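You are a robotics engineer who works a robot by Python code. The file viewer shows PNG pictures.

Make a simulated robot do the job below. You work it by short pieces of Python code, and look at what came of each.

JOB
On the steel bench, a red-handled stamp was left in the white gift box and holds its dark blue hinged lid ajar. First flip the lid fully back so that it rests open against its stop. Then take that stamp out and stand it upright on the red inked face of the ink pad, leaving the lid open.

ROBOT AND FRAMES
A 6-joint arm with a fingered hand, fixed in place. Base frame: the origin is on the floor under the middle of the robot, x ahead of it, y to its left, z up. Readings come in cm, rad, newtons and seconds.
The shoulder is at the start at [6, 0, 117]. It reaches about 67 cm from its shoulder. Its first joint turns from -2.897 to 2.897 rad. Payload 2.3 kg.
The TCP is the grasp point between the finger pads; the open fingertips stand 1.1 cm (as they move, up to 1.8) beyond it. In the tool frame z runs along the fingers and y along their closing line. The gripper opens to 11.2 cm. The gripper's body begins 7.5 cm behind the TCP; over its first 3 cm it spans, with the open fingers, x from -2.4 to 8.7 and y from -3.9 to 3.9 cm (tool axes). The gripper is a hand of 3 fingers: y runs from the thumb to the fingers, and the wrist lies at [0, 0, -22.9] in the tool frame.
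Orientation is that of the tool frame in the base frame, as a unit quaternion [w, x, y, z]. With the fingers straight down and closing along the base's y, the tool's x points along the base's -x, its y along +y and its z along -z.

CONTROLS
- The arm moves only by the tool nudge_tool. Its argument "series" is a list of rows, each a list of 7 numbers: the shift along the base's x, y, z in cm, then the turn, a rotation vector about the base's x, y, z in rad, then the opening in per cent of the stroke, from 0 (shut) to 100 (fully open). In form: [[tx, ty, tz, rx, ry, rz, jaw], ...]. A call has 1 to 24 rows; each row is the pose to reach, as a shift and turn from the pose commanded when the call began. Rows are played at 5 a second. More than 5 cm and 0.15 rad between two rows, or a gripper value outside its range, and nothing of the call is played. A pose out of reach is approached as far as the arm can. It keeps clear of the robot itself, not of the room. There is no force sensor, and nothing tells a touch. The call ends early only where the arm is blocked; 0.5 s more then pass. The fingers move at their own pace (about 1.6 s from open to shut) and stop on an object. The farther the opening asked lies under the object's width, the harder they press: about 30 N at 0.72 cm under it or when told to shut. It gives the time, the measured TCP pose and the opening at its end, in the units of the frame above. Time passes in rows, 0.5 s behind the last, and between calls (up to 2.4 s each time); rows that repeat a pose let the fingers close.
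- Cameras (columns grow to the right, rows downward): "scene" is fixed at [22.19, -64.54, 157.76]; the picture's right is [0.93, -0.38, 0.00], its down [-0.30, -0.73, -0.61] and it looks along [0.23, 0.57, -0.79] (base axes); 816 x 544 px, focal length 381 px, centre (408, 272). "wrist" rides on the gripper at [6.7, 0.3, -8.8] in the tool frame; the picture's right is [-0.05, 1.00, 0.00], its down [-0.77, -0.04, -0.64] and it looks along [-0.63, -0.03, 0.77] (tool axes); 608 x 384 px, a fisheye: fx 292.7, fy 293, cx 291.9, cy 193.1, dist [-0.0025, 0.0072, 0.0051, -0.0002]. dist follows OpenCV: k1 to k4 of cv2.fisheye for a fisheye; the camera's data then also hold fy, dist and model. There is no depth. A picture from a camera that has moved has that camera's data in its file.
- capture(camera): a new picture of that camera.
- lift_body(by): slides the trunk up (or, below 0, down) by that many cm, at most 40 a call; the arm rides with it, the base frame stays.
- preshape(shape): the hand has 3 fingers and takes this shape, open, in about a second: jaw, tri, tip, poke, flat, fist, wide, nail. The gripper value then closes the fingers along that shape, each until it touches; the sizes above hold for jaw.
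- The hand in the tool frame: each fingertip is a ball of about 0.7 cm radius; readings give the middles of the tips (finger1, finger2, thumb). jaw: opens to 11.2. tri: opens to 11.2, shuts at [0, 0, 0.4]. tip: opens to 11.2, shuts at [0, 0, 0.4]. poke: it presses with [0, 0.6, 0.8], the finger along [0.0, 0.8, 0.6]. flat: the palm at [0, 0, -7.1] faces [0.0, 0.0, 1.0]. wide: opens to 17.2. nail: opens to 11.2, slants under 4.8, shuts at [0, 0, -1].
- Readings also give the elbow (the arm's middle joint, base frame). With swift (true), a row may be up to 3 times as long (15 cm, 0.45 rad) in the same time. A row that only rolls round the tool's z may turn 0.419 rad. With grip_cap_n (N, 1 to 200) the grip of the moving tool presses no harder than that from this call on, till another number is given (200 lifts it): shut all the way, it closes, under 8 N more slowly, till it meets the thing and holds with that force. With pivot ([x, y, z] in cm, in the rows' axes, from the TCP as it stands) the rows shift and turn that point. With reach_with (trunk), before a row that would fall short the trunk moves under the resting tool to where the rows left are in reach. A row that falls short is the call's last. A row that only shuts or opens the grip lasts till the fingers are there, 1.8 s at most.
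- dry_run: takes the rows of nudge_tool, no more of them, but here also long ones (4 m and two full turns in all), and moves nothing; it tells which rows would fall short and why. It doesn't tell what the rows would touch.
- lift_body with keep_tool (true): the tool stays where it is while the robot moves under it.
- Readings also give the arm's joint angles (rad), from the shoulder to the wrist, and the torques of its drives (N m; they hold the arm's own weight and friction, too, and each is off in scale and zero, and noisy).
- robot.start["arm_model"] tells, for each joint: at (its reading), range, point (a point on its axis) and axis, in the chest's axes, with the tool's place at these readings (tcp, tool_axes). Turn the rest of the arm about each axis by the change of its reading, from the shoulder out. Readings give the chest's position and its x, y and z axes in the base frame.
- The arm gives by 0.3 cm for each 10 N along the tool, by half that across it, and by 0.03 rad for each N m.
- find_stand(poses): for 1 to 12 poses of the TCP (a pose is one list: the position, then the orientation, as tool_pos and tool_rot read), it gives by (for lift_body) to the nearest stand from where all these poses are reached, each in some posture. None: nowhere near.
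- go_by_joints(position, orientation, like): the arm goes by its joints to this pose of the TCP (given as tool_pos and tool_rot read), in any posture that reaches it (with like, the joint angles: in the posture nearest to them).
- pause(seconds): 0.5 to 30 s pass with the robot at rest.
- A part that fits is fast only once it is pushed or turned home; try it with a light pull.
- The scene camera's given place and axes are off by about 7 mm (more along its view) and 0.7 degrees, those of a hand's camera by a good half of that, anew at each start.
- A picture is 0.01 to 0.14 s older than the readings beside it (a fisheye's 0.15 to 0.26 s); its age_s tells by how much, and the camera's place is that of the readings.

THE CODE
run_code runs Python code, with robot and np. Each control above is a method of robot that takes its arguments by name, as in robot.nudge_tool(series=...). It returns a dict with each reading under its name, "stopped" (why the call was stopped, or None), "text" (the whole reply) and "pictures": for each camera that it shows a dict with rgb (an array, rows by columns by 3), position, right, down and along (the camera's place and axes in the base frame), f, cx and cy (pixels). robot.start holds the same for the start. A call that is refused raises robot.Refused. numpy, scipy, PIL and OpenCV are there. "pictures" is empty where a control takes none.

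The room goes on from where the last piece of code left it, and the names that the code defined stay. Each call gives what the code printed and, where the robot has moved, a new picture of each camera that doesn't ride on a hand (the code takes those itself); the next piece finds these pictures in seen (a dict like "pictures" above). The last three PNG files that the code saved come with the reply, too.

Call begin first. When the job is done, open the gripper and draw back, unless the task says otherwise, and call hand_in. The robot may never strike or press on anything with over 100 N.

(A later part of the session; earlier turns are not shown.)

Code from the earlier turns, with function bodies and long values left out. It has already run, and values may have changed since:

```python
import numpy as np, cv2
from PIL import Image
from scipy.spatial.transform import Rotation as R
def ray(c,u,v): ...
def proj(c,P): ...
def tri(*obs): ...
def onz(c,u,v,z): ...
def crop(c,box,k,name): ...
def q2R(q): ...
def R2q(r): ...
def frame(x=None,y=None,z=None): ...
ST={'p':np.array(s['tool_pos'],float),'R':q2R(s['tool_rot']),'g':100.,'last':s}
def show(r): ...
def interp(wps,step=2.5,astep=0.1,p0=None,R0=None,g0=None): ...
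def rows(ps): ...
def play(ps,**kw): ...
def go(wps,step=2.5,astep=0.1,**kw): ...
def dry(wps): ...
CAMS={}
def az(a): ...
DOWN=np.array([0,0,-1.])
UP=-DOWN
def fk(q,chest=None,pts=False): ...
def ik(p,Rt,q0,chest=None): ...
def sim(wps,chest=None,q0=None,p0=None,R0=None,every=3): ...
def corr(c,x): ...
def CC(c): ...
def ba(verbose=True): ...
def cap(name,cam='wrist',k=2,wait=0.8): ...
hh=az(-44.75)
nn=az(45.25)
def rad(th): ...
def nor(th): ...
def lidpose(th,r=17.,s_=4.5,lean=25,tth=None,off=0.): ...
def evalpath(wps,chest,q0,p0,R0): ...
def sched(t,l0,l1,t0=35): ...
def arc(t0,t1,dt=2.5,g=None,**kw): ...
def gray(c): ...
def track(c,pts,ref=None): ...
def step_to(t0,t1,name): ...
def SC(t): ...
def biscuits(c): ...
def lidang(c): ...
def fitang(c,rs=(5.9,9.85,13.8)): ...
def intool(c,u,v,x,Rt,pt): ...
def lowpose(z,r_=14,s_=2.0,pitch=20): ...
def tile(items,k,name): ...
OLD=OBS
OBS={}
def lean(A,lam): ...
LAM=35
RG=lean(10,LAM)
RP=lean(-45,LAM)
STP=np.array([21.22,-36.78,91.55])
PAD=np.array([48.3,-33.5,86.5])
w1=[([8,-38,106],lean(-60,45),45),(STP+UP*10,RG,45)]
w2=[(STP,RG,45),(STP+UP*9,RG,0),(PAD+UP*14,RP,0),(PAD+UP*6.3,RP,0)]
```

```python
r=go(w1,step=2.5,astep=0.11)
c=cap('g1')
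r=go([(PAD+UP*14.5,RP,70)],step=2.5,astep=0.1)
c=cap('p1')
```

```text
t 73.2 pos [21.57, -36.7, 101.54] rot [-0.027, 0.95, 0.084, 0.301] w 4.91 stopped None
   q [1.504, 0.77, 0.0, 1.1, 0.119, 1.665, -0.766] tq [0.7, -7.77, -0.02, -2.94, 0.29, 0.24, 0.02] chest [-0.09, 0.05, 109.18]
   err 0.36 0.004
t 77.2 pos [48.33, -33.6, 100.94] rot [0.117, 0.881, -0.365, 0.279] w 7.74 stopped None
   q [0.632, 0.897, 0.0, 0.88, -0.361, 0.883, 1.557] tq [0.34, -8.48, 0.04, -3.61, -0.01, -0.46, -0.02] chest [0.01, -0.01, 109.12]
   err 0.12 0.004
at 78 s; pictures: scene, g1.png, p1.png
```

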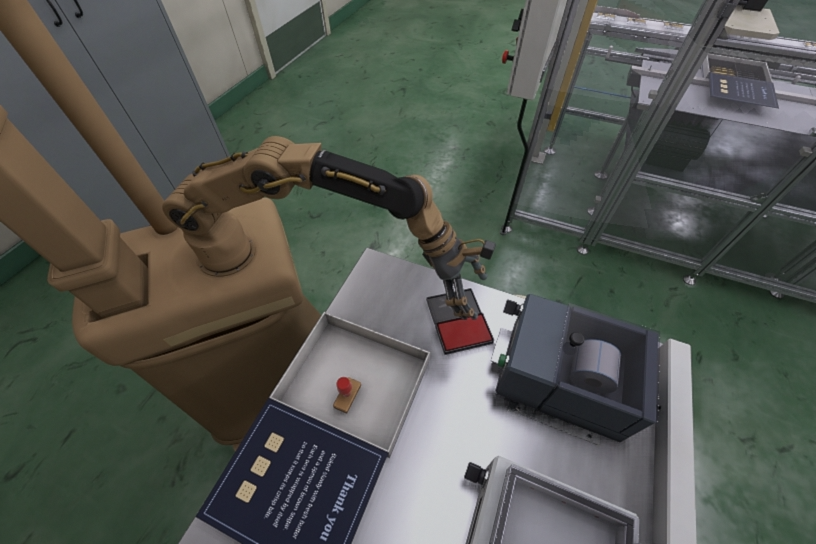

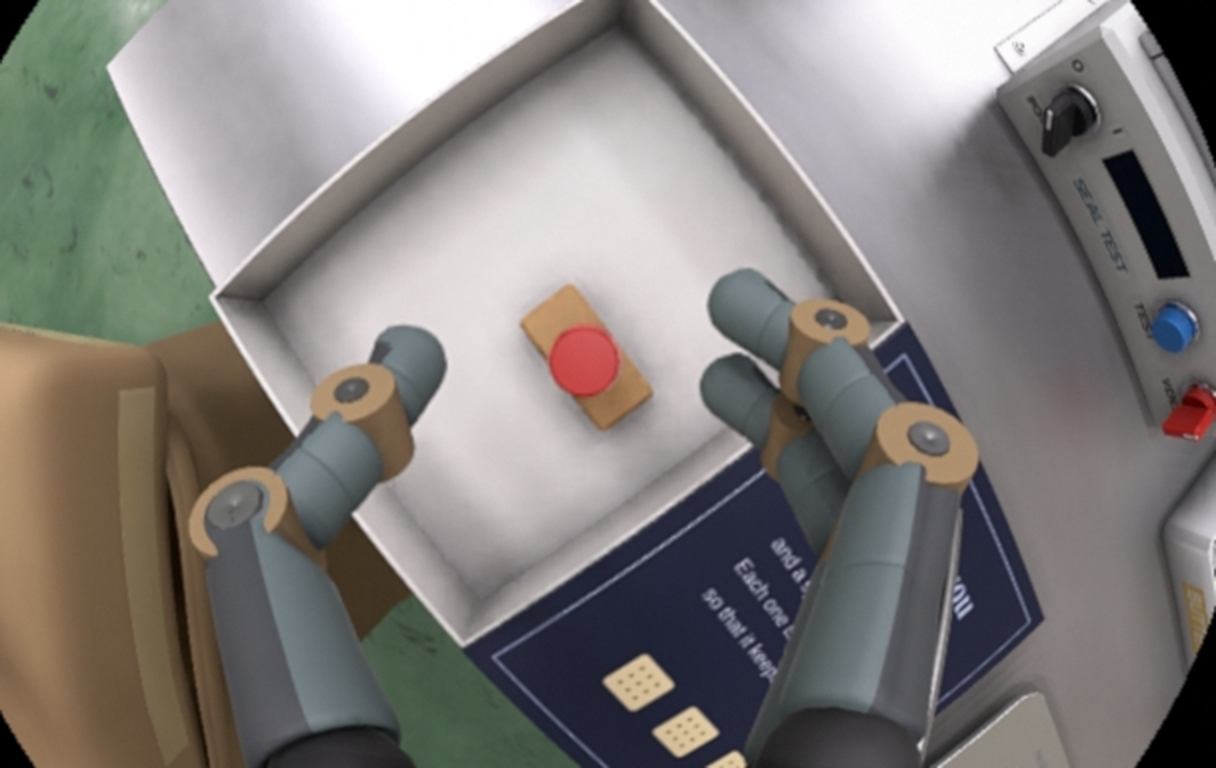

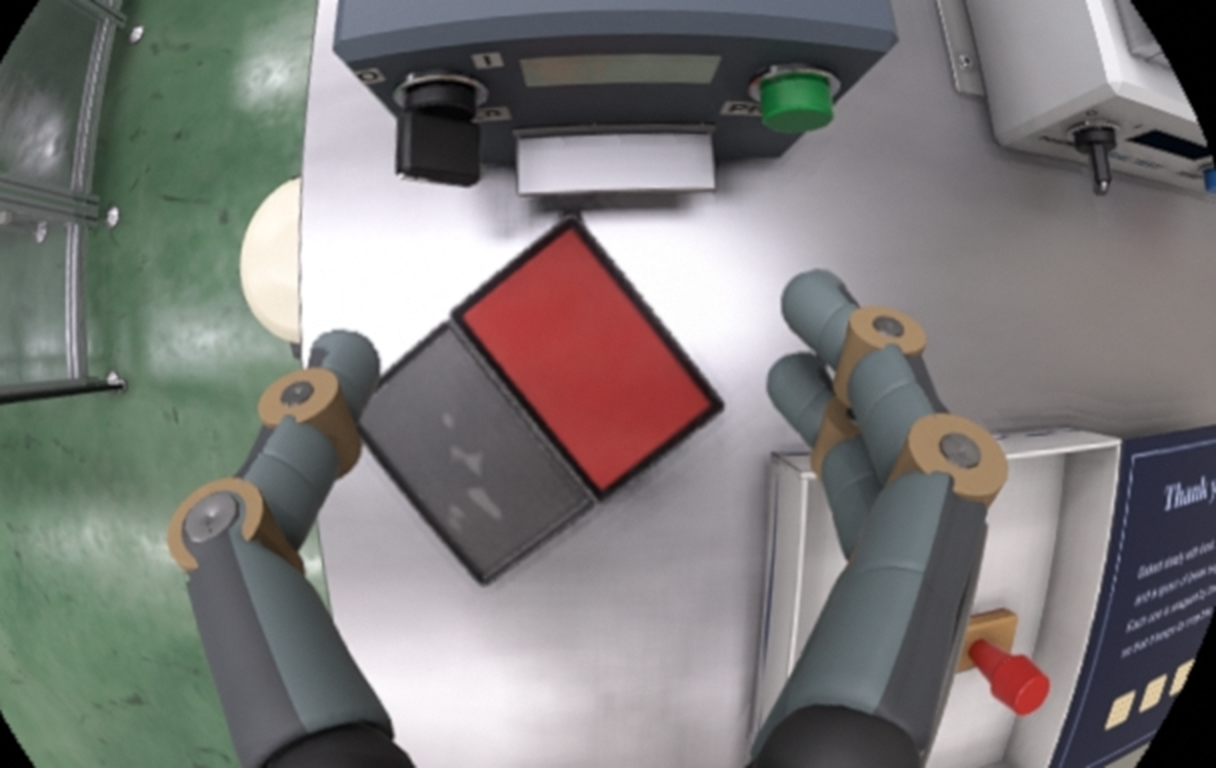

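```python
r=go([(PAD+UP*12+6*nn-4*hh,RP,100)],step=2)
c=cap('p2')
r=go([(PAD+UP*12-7*nn-3*hh,RP,100)],step=2)
c=cap('p3')
def redquad(c,near):
    im=c['rgb'].astype(float);m=((im[...,0]>1.7*im[...,1])&(im[...,0]>1.7*im[...,2])&(im[...,0]>80)).astype(np.uint8)
    n,l,st,ce=cv2.connectedComponentsWithStats(m)
    i=min([i for i in range(1,n) if st[i,4]>100],key=lambda i:np.linalg.norm(ce[i]-near));return l==i
def padfit(nm,z):
    c=CC(nm);m=redquad(c,proj(c,PAD));v,u=np.nonzero(m)
    cs=cv2.findContours(m.astype(np.uint8),cv2.RETR_EXTERNAL,cv2.CHAIN_APPROX_NONE)[0][0][:,0]
    P=np.array([onz(c,a+.5,b+.5,z)[:2] for a,b in cs],np.float32);rr=cv2.minAreaRect(P);return np.round(np.r_[rr[0],rr[1],rr[2]],2)
for z in [86.0,86.5,87.0]:
    print(z)
    for nm in ['p1','p2','p3','S1']: print('  ',nm,padfit(nm,z))
```

```text
t 79.3 pos [49.85, -26.43, 98.49] rot [0.117, 0.88, -0.365, 0.279] w 11.19 stopped None
   q [0.461, 0.777, 0.0, 1.23, -0.522, 0.665, 1.965] tq [0.82, -7.08, 0.11, -4.11, -0.06, -0.27, 0.01] chest [0.02, 0.02, 109.13]
   err 0.17 0.005
t 81.9 pos [41.4, -36.43, 98.54] rot [0.116, 0.881, -0.364, 0.28] w 11.2 stopped None
   q [0.805, 0.731, 0.0, 1.316, -0.115, 0.557, 1.388] tq [-0.47, -7.57, 0.07, -3.5, -0.03, -0.51, 0.02] chest [-0.01, -0.03, 109.13]
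   err 0.18 0.005
86.0
   p1 [ 48.1  -33.35   6.44  10.26  81.2 ]
   p2 [ 47.91 -33.47   6.43  10.25  81.32]
   p3 [ 48.36 -33.19   6.46  10.29  81.43]
   S1 [ 48.45 -33.17   6.24  10.01  81.29]
86.5
   p1 [ 48.11 -33.37   6.32  10.07  81.19]
   p2 [ 47.95 -33.33   6.3   10.04  81.33]
   p3 [ 48.21 -33.27   6.32  10.06  81.27]
   S1 [ 48.26 -33.39   6.2    9.94  81.33]
87.0
   p1 [ 48.11 -33.38   6.19   9.87  81.23]
   p2 [ 47.99 -33.19   6.16   9.81  81.27]
   p3 [ 48.06 -33.35   6.19   9.85  81.29]
   S1 [ 48.09 -33.61   6.14   9.87  81.28]
at 83 s; pictures: scene, p2.png, p3.png
```

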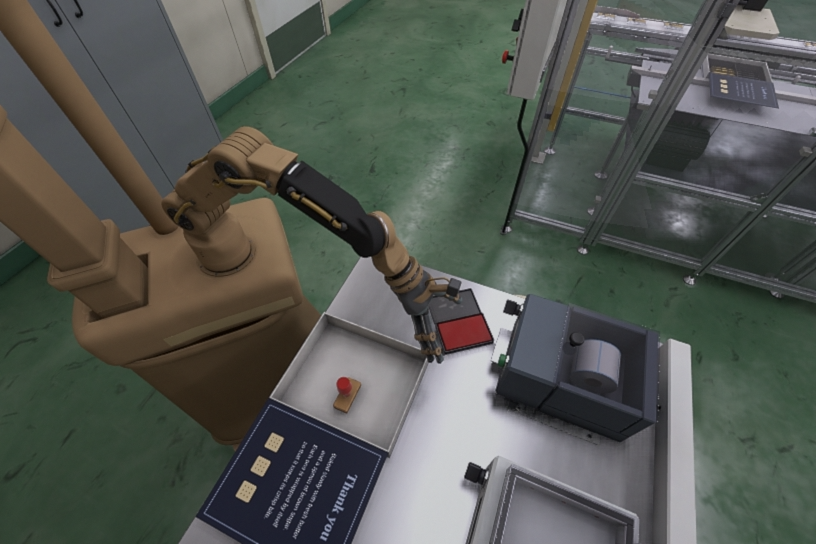

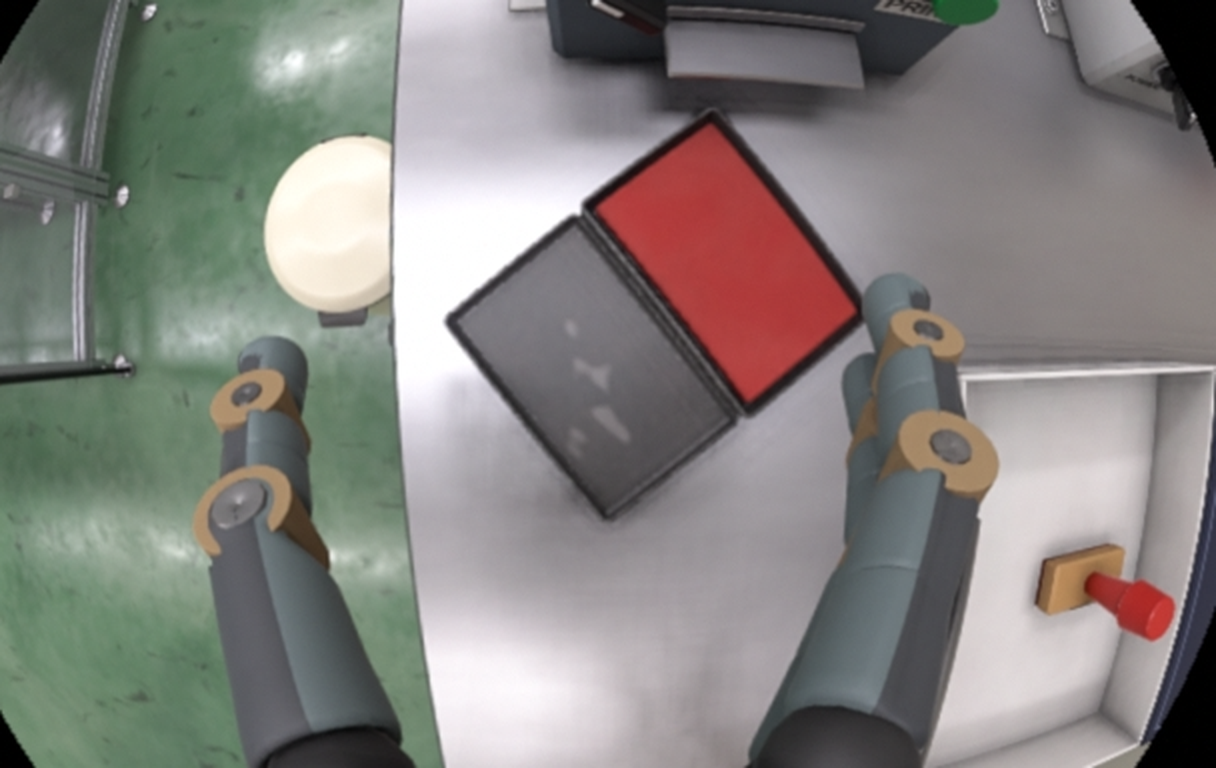

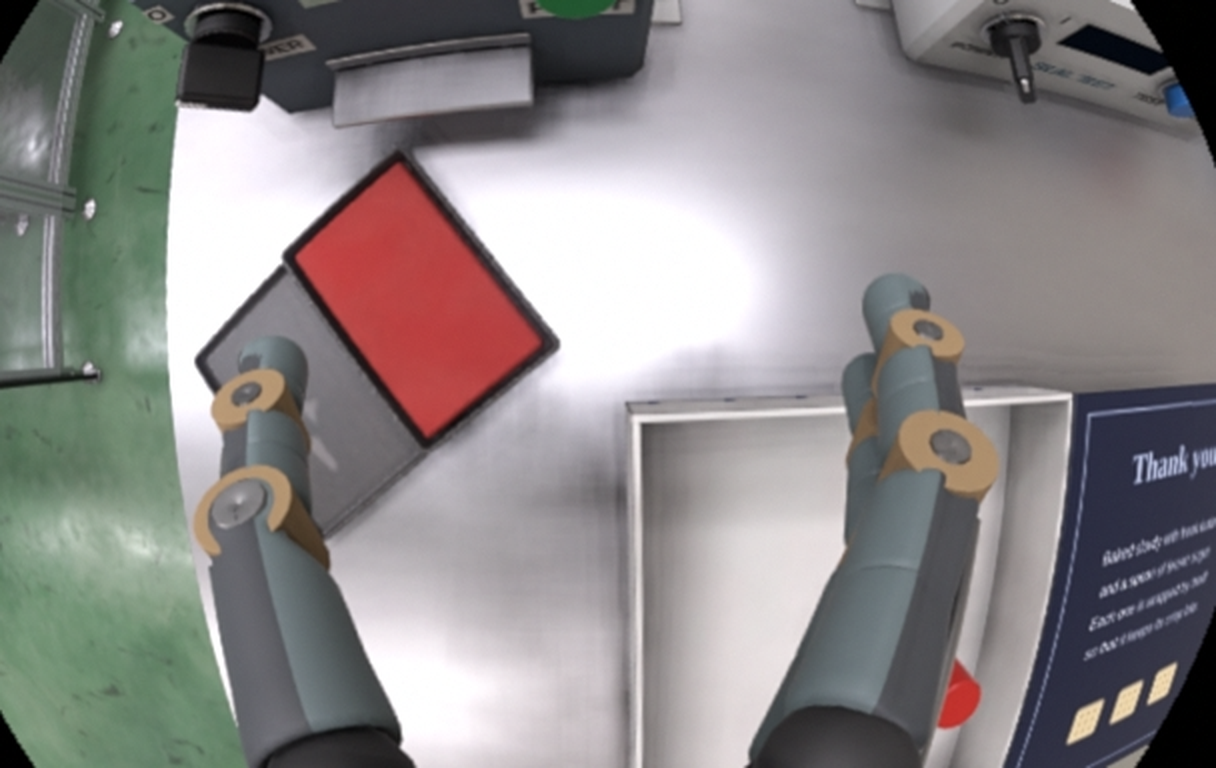

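```python
PAD=np.array([48.1,-33.33,86.75])
def settle(p,Rt=None,n=2):
    # correct the residual between the measured pose and the wanted one
    Rt=ST['R'] if Rt is None else Rt
    for i in range(n):
        L=robot.pause(seconds=0.5);ST['last']=L
        ST['p']=np.array(L['tool_pos'],float);ST['R']=q2R(L['tool_rot'])
        if np.linalg.norm(ST['p']-p)<0.08: break
        go([(p,Rt,None)],step=0.5)
    ST['p']=np.array(ST['last']['tool_pos'],float)
r=go([([34,-36,100],lean(-25,LAM),70),(STP+UP*8,RG,45),(STP+UP*4,RG,45)],step=2)
settle(STP+UP*4,RG)
c=cap('g2')
def circ(C,r,n=40): return [C+r*az(a) for a in np.linspace(0,360,n)]
def stampmodel(C,A=45.,Rs=None):
    # C: centre of the sole
    Rs=R.identity() if Rs is None else Rs
    a,b=az(A),az(A+90);L=[]
    for z in (0.25,1.55): L.append([sx*2.9*a+sy*1.42*b+z*UP for sx,sy in [(1,1),(1,-1),(-1,-1),(-1,1),(1,1)]])
    for z,r_ in [(7.15,1.1),(5.25,1.25),(1.55,0.6)]: L.append(circ(z*UP,r_))
    return [[C+Rs.apply(p) for p in l] for l in L]
def overlay(nm,lines,ctr,half=45,k=7):
    c=CC(nm);u,v=proj(c,ctr).round().astype(int);x0,y0=u-half,v-half
    im=np.array(Image.fromarray(c['rgb']).crop((x0,y0,x0+2*half,y0+2*half)).resize((2*half*k,2*half*k),Image.BICUBIC))
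    for l in lines:
        pts=np.array([(proj(c,p)-[x0,y0])*k for p in l]).round().astype(np.int32);cv2.polylines(im,[pts],False,(0,255,0),1,cv2.LINE_AA)
    return im
def grid(ims,name,nc=2):
    Image.fromarray(np.vstack([np.hstack(ims[i:i+nc]) for i in range(0,len(ims),nc)])).save(name)
SB=np.array([21.22,-36.78,85.33])
grid([overlay(n,stampmodel(SB),SB+UP*3.5,45,5) for n in ['g1','g2','p2','v3b','v16','v12']],'a.png',3)
print(ST['last']['fingertips'],ST['last']['tool_pos'])
```

```text
t 86.1 pos [21.4, -36.83, 95.32] rot [-0.027, 0.95, 0.084, 0.3] w 4.97 stopped None
   q [1.504, 0.86, 0.0, 1.218, 0.236, 1.447, -0.808] tq [0.17, -7.62, -0.06, -3.21, 0.23, 0.35, 0.05] chest [-0.11, -0.01, 109.24]
   err 0.3 0.003
t 87.3 pos [21.21, -36.7, 95.72] rot [-0.027, 0.95, 0.084, 0.3] w 4.97 stopped None
   q [1.508, 0.855, 0.0, 1.216, 0.229, 1.459, -0.81] tq [0.72, -7.08, -0.02, -3.34, 0.2, 0.42, -0.04] chest [-0.11, -0.01, 109.24]
   err 0.19 0.003
t 88.1 pos [21.25, -36.99, 95.73] rot [-0.026, 0.95, 0.079, 0.3] w 4.97 stopped None
   q [1.508, 0.859, 0.0, 1.216, 0.236, 1.45, -0.803] tq [-0.14, -7.35, -0.16, -3.01, 0.29, 0.25, 0.06] chest [-0.11, -0.01, 109.24]
   err 0.28 0.008
[[1.0, 3.1, 0.36], [-0.93, 3.11, 0.44], [-0.04, -3.36, 0.39]] [21.24, -36.98, 95.73]
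at 89 s; pictures: scene, g2.png, a.png
```

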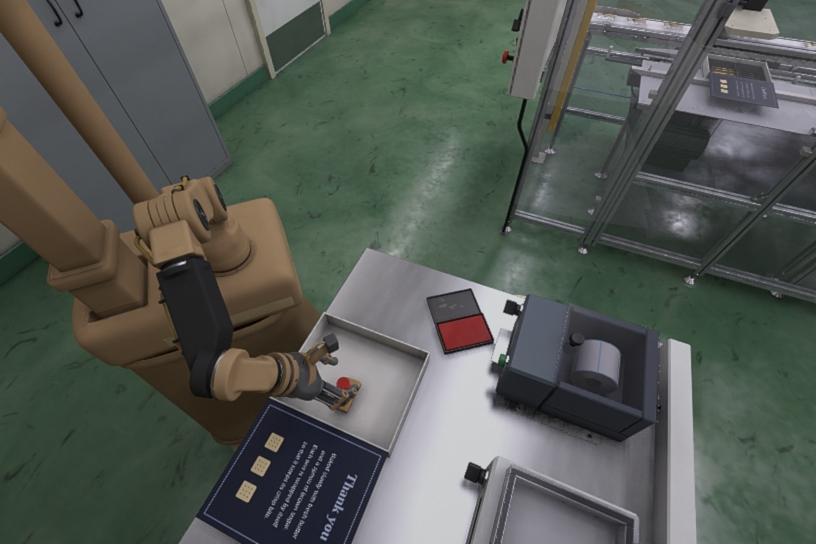

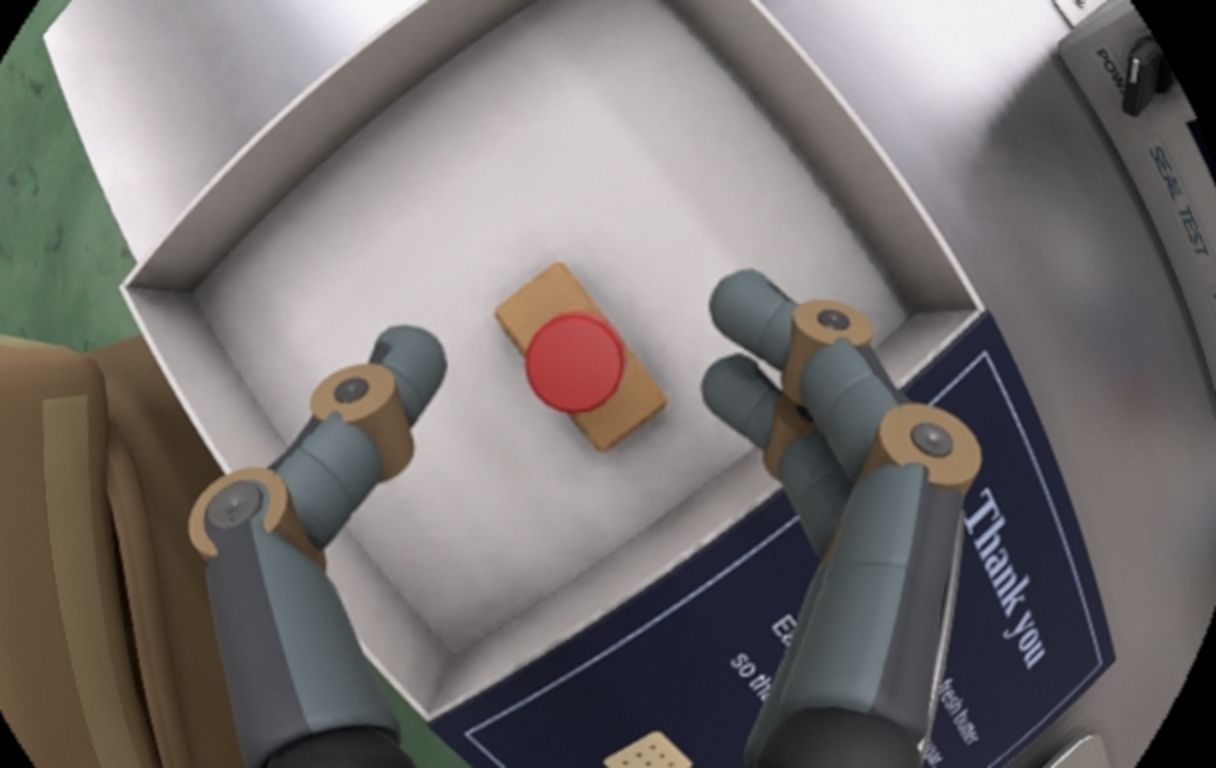

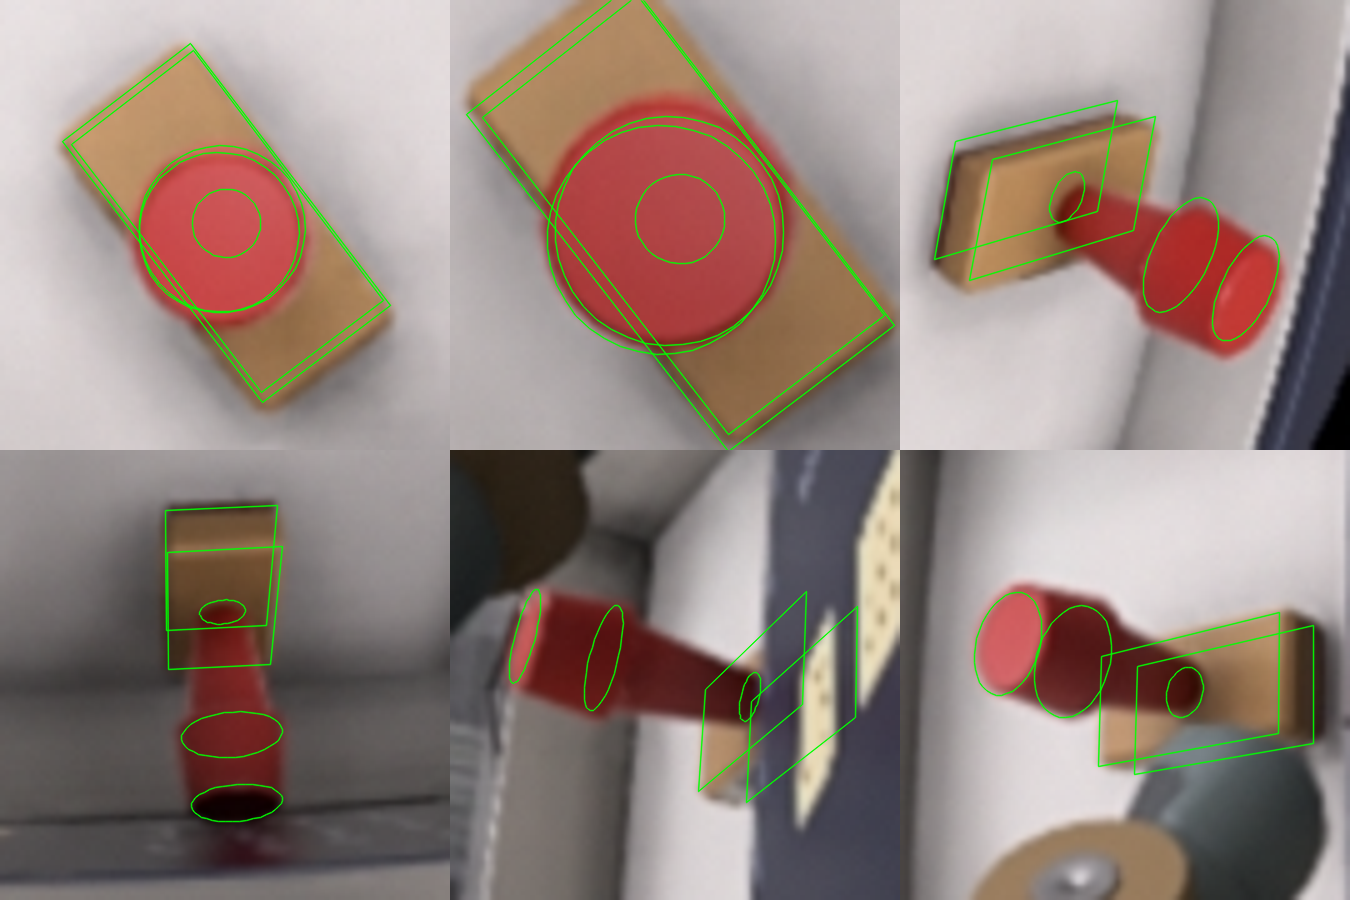

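```python
def knobcirc(nm):
    c=CC(nm);m=redquad(c,proj(c,ST['p']));v,u=np.nonzero(m);return u.mean()+.5,v.mean()+.5,np.sqrt(m.sum()/np.pi)
def tips_overlay(nm,extra=[],k=5,box=(190,110,400,250),name='a.png'):
    c=CC(nm);L=ST['last'];Rt=q2R(L['tool_rot']);pt=np.array(L['tool_pos']);x0,y0,x1,y1=box
    im=np.array(Image.fromarray(c['rgb']).crop(box).resize(((x1-x0)*k,(y1-y0)*k),Image.BICUBIC))
    for t in L['fingertips']:
        P=pt+Rt.apply(t);uv=(proj(c,P)-[x0,y0])*k;rr=292.7*np.arcsin(0.7/np.linalg.norm(P-c['position']))*k
        cv2.circle(im,tuple(int(a) for a in uv.round()),int(rr),(255,255,0),1,cv2.LINE_AA)
    for l in extra:
        pts=np.array([(proj(c,p)-[x0,y0])*k for p in l]).round().astype(np.int32);cv2.polylines(im,[pts],False,(0,255,0),1,cv2.LINE_AA)
    Image.fromarray(im).save(name)
def stampmodel(C,A=45.,Rs=None):
    Rs=R.identity() if Rs is None else Rs
    a,b=az(A),az(A+90);L=[]
    for z in (0.25,1.55): L.append([sx*3.0*a+sy*1.5*b+z*UP for sx,sy in [(1,1),(1,-1),(-1,-1),(-1,1),(1,1)]])
    for z,r_ in [(7.15,1.14),(5.15,1.32)]: L.append(circ(z*UP,r_))
    return [[C+Rs.apply(p) for p in l] for l in L]
u,v,rr=knobcirc('g2');KN=onz(CC('g2'),u,v,91.3);print('knob',KN,rr)
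u,v,rr=knobcirc('g1');print('knob g1',onz(CC('g1'),u,v,91.3),rr)
KN=np.array([KN[0],KN[1],91.45])
pgr=KN-RG.apply([0,0,0.42]);print(pgr)
r=go([(pgr,RG,40)],step=0.6)
c=cap('g3');L=ST['last']
u,v,rr=knobcirc('g3');K3=onz(CC('g3'),u,v,91.45);print('knob',K3,rr,'in tool',q2R(L['tool_rot']).inv().apply(K3-L['tool_pos']).round(2),L['fingertips'],L['tool_pos'])
tips_overlay('g3',stampmodel(np.array([K3[0],K3[1],85.33])))
```

```text
knob [ 21.35 -36.8   91.3 ] 25.237632263224796
knob g1 [ 21.11 -36.81  91.3 ] 17.965695772509445
[ 21.11275774 -36.84183221  91.79404386]
t 90.8 pos [21.16, -36.7, 91.64] rot [-0.027, 0.95, 0.08, 0.302] w 4.52 stopped None
   q [1.515, 0.932, 0.0, 1.269, 0.311, 1.332, -0.848] tq [-0.1, -7.19, 0.12, -3.22, 0.14, 0.46, 0.04] chest [-0.11, -0.01, 109.25]
   err 0.21 0.008
knob [ 21.17 -36.87  91.45] 34.29975713230766 in tool [-0.12  0.17  0.14] [[0.98, 2.94, 0.37], [-0.99, 3.05, 0.34], [0.0, -3.03, 0.25]] [21.16, -36.7, 91.64]
at 92 s; pictures: scene, g3.png, a.png
```

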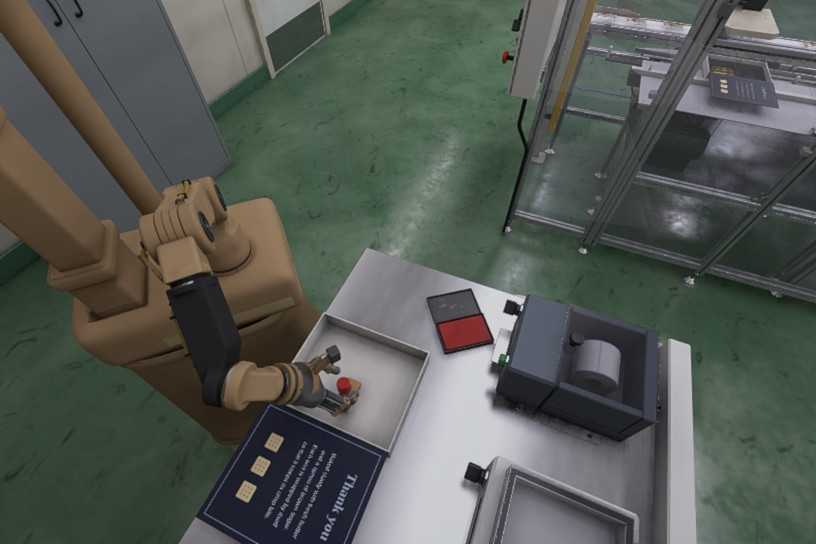

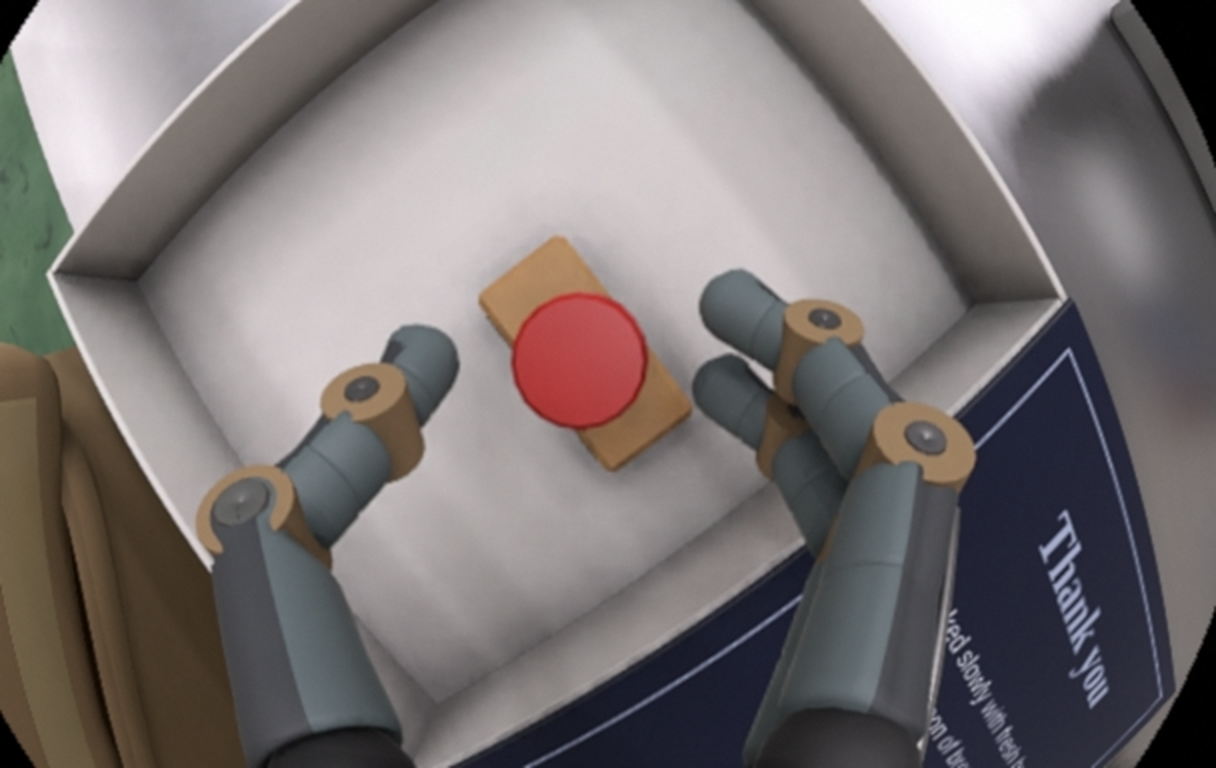

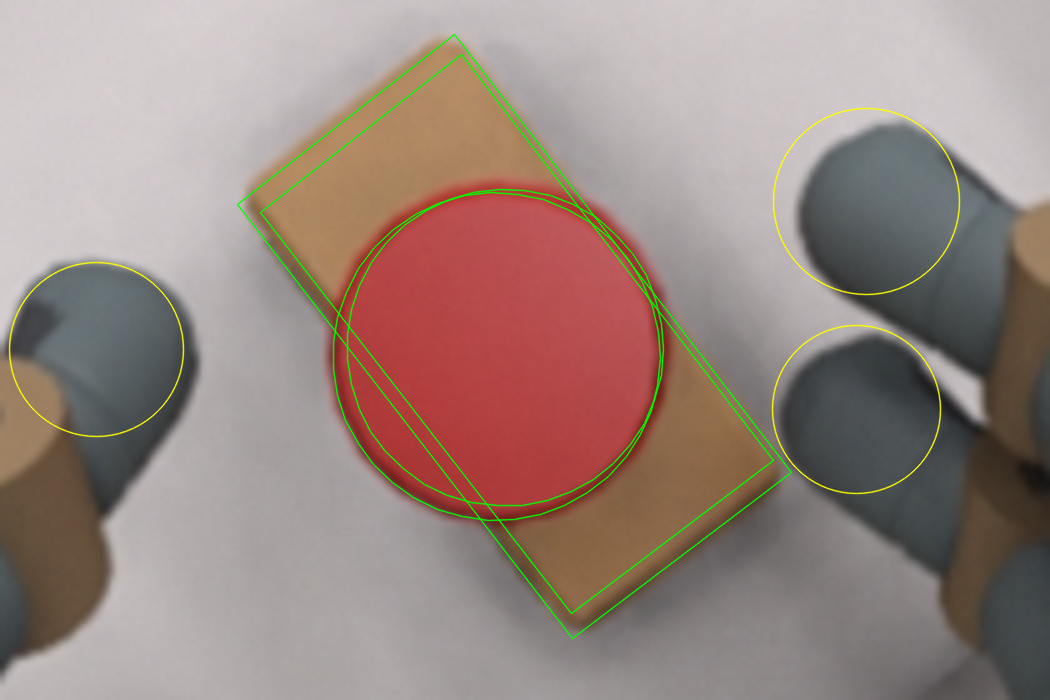

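```python
r=go([(ST['p']-0.12*az(10)+0.08*UP,None,30),(None,None,30)])
c=cap('g4');L=ST['last']
u,v,rr=knobcirc('g4');K3=onz(CC('g4'),u,v,91.45);print('knob',u,v,K3,rr,'in tool',q2R(L['tool_rot']).inv().apply(K3-L['tool_pos']).round(2),L['fingertips'],L['tool_pos'])
```

```text
t 92.4 pos [20.98, -36.79, 91.75] rot [-0.026, 0.95, 0.08, 0.3] w 3.31 stopped None
   q [1.517, 0.934, 0.0, 1.262, 0.305, 1.335, -0.848] tq [0.18, -7.73, 0.11, -2.58, 0.24, 0.33, 0.03] chest [-0.11, -0.01, 109.24]
   err 0.14 0.006
knob 288.44681139755767 176.96702849389416 [ 21.09 -36.84  91.45] 34.24867779327063 in tool [-0.09  0.07  0.3 ] [[0.95, 2.27, 0.33], [-1.04, 2.28, 0.36], [-0.01, -2.4, 0.33]] [20.98, -36.79, 91.75]
at 93 s; pictures: scene, g4.png
```

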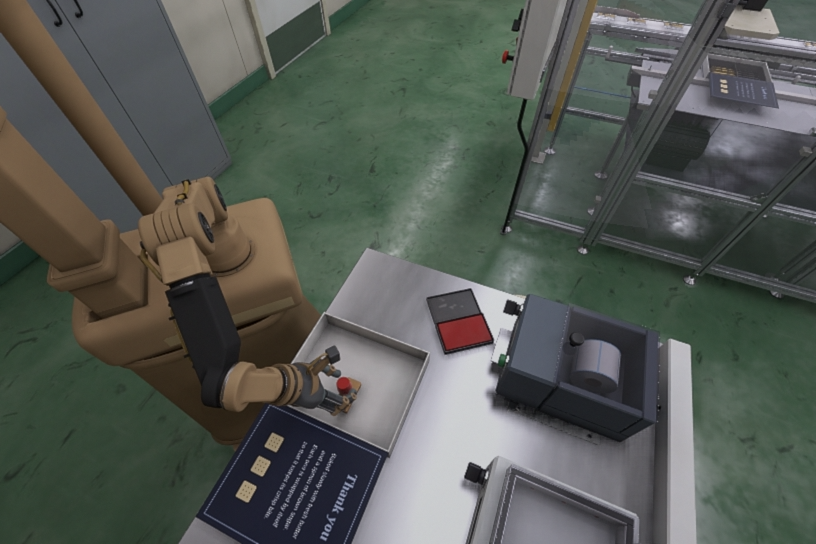

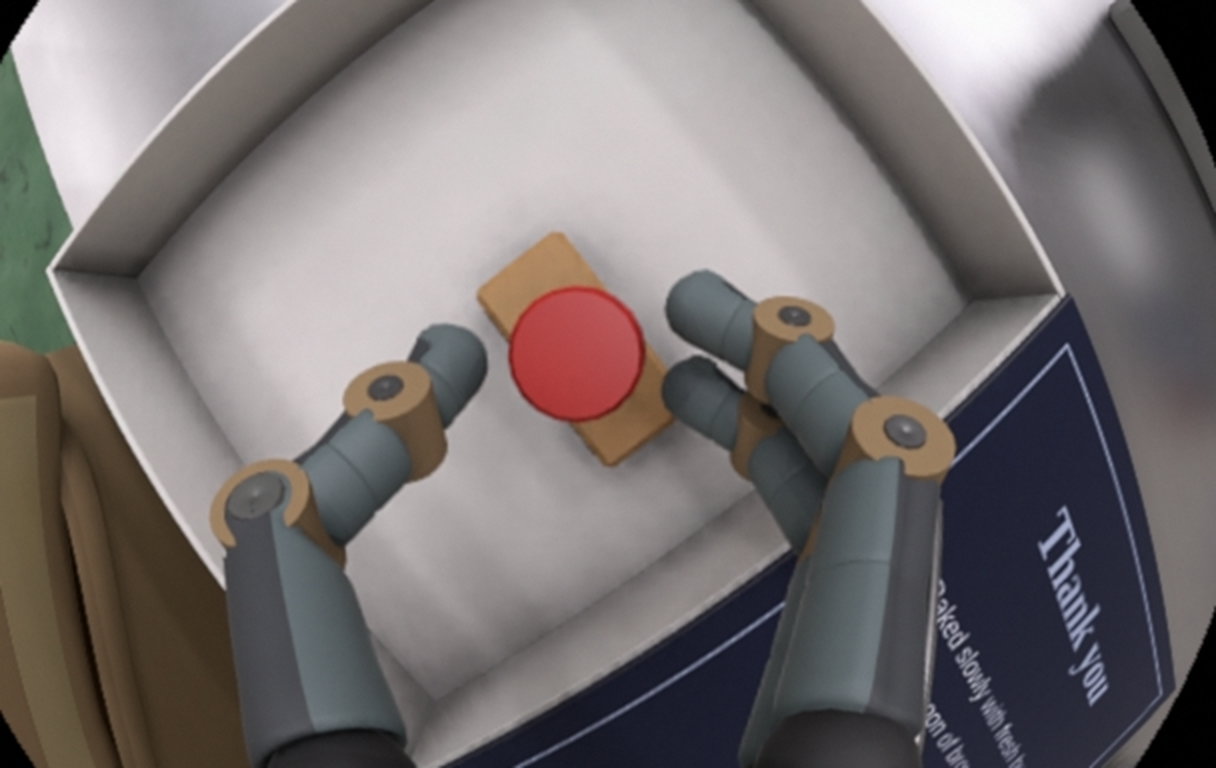

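```python
r=go([(None,None,0)]*4,grip_cap_n=6)
c=cap('g5');L=ST['last'];GRASP=L
print(knobcirc('g5'),L['fingertips'],L['tool_pos'],L['gripper_width'])
grid([np.array(Image.fromarray(CAMS[n]['rgb']).crop((220,100,370,250)).resize((600,600),Image.BICUBIC)) for n in ['g4','g5']],'a.png')
```

```text
t 94.9 pos [20.98, -36.78, 91.75] rot [-0.026, 0.95, 0.08, 0.3] w 2.07 stopped None
   q [1.517, 0.934, 0.0, 1.264, 0.305, 1.335, -0.848] tq [0.1, -7.57, 0.11, -2.98, 0.23, 0.34, 0.03] chest [-0.11, -0.01, 109.24]
   err 0.15 0.006
(np.float64(288.94953373560065), np.float64(175.87904552934722), np.float64(34.06696119447845)) [[0.99, 1.54, 0.4], [-1.01, 1.65, 0.39], [-0.02, -1.75, 0.31]] [20.98, -36.78, 91.76] 2.05
at 96 s; pictures: scene, g5.png, a.png
```

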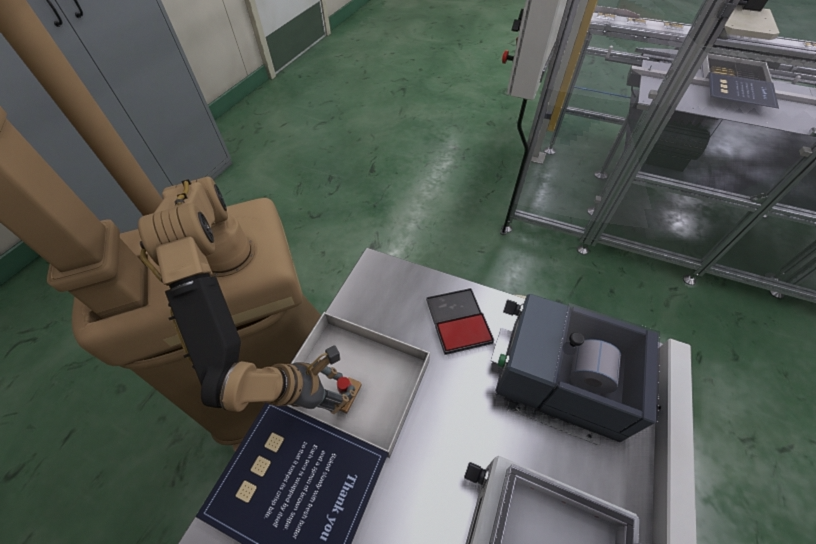

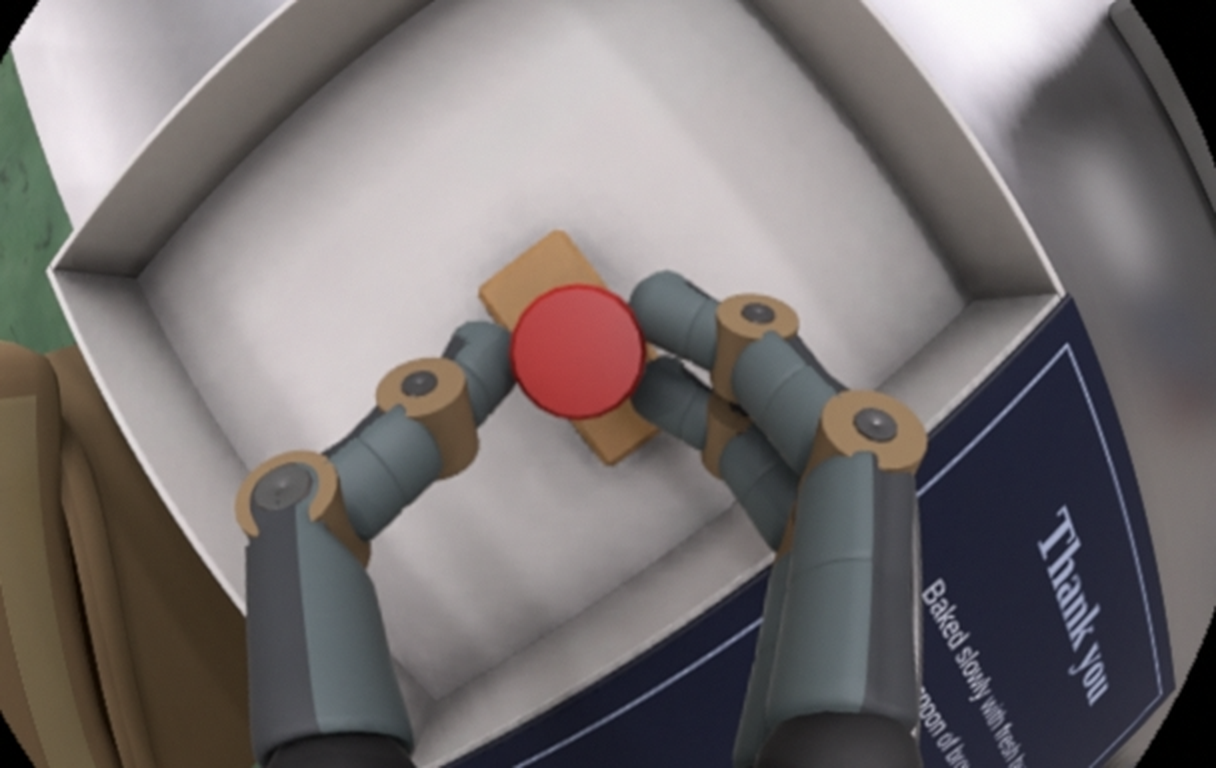

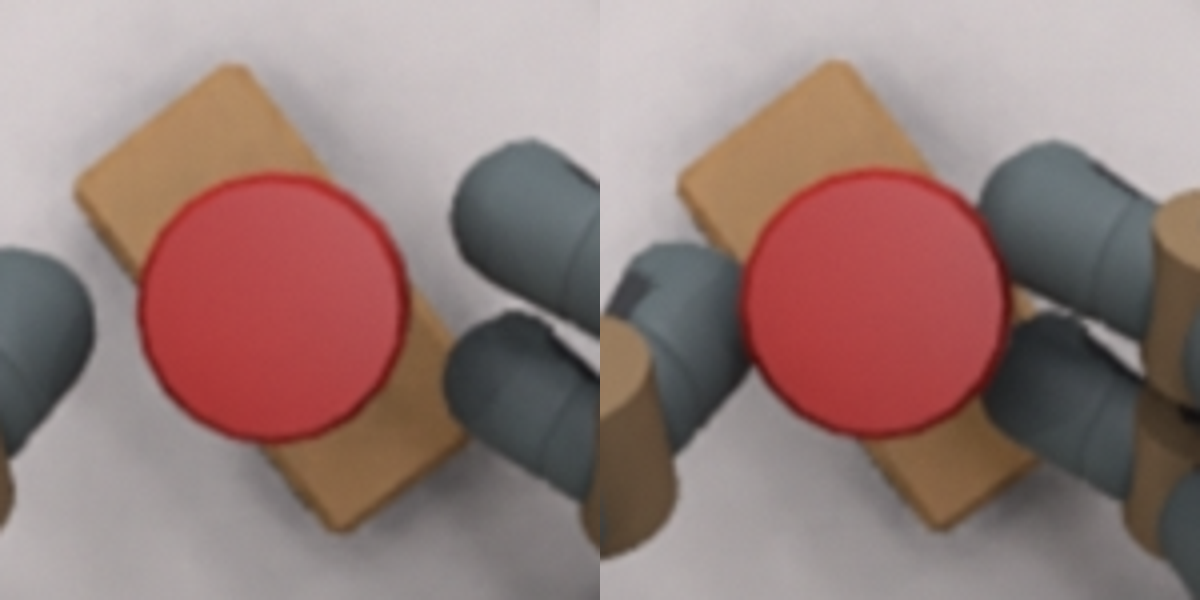

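```python
r=go([(ST['p']+1.5*UP,None,0)],step=0.4)
c=cap('g6');L=ST['last']
print(knobcirc('g6'),L['fingertips'],L['tool_pos'],L['gripper_width'])
def cmp(ns,name='a.png'): grid([np.array(Image.fromarray(CAMS[n]['rgb']).crop((220,100,370,250)).resize((600,600),Image.BICUBIC)) for n in ns],name)
cmp(['g5','g6'])
```

```text
t 97.1 pos [21.0, -36.78, 93.28] rot [-0.026, 0.95, 0.08, 0.3] w 2.02 stopped None
   q [1.517, 0.899, 0.0, 1.255, 0.279, 1.377, -0.834] tq [-0.08, -7.28, 0.08, -3.36, 0.23, 0.5, 0.05] chest [-0.11, -0.01, 109.24]
   err 0.13 0.006
(np.float64(289.44477531131565), np.float64(176.07282079047104), np.float64(34.29047563920516)) [[0.99, 1.54, 0.4], [-1.01, 1.65, 0.39], [-0.02, -1.75, 0.31]] [21.01, -36.78, 93.28] 2.02
at 98 s; pictures: scene, g6.png, a.png
```

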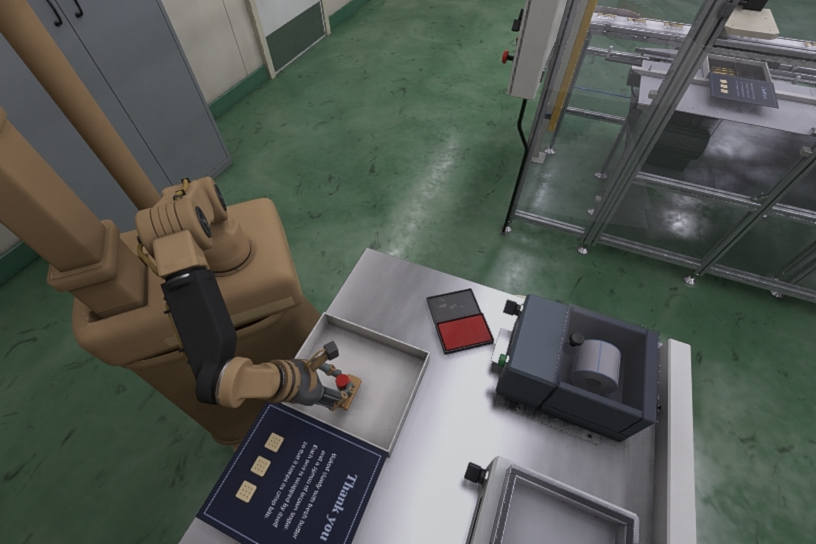

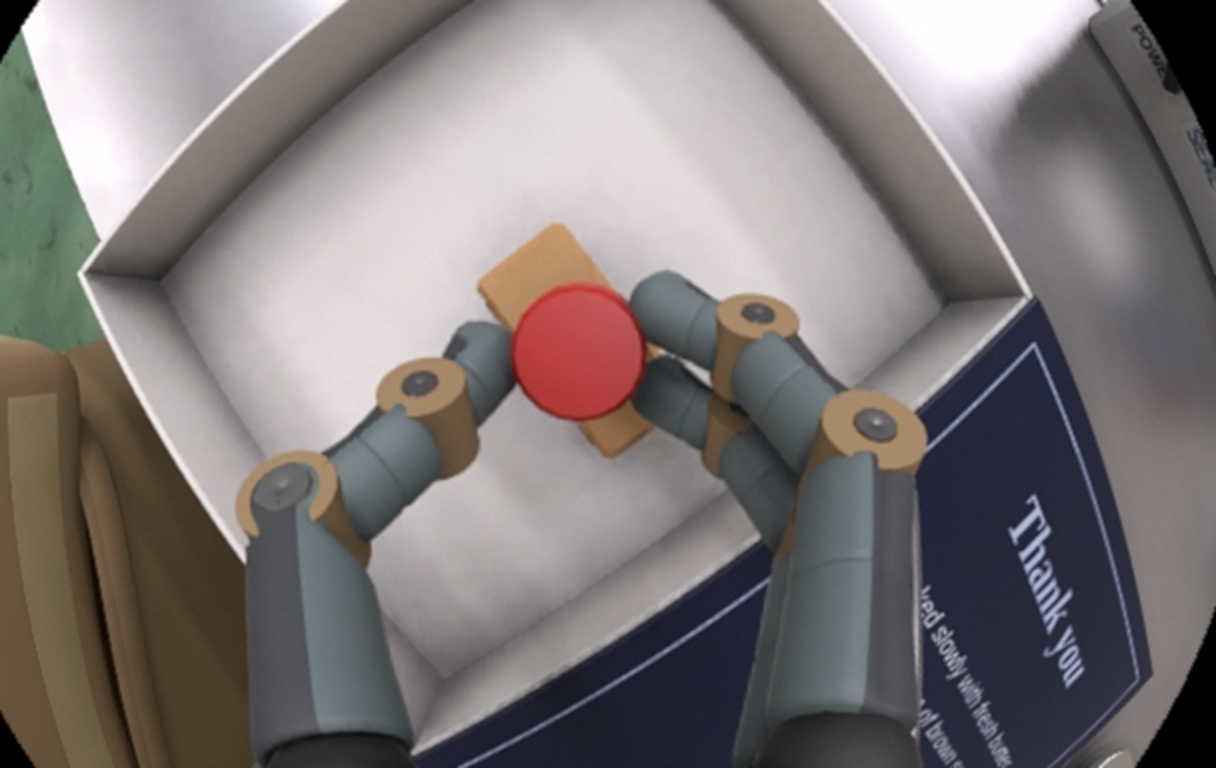

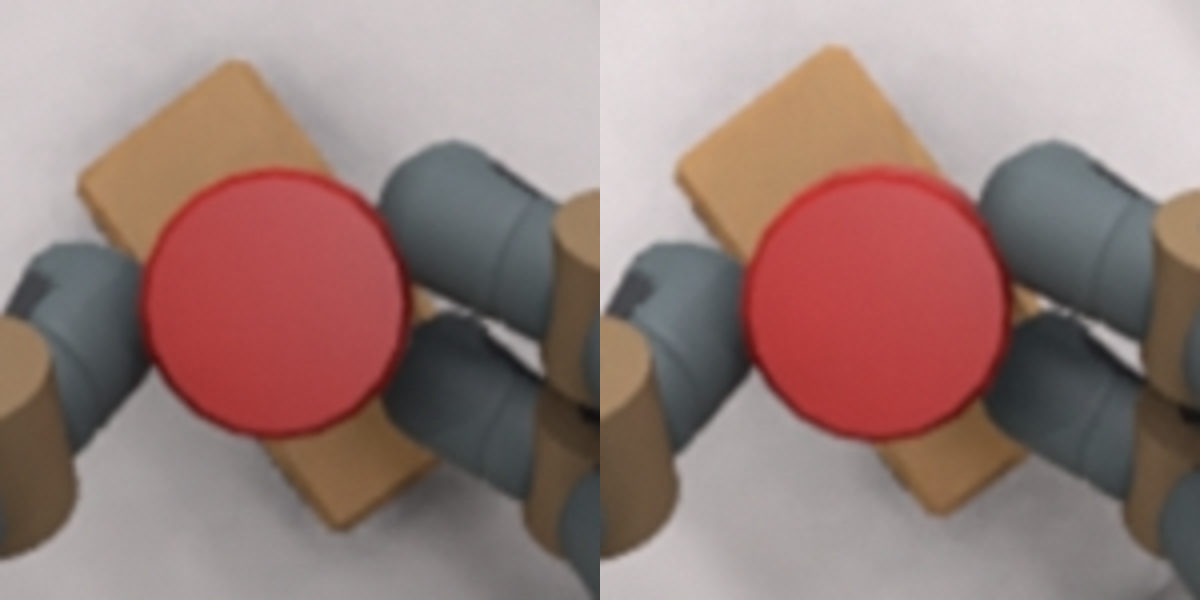

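```python
r=go([(np.r_[ST['p'][:2],99.5],None,0)],step=1.0)
c=cap('g7');L=ST['last']
print(knobcirc('g7'),L['fingertips'],L['tool_pos'],L['gripper_width'])
cmp(['g6','g7'])
```

```text
t 99.6 pos [20.96, -36.66, 99.54] rot [-0.026, 0.95, 0.08, 0.3] w 2.02 stopped None
   q [1.517, 0.782, 0.0, 1.171, 0.161, 1.58, -0.78] tq [-0.11, -6.76, -0.11, -3.48, 0.36, 0.44, -0.02] chest [-0.11, 0.0, 109.24]
   err 0.21 0.006
(np.float64(289.5432888646883), np.float64(176.22910427443506), np.float64(34.192867852127634)) [[0.99, 1.54, 0.4], [-1.01, 1.65, 0.39], [-0.02, -1.75, 0.31]] [20.97, -36.66, 99.51] 2.02
at 100 s; pictures: scene, g7.png, a.png
```

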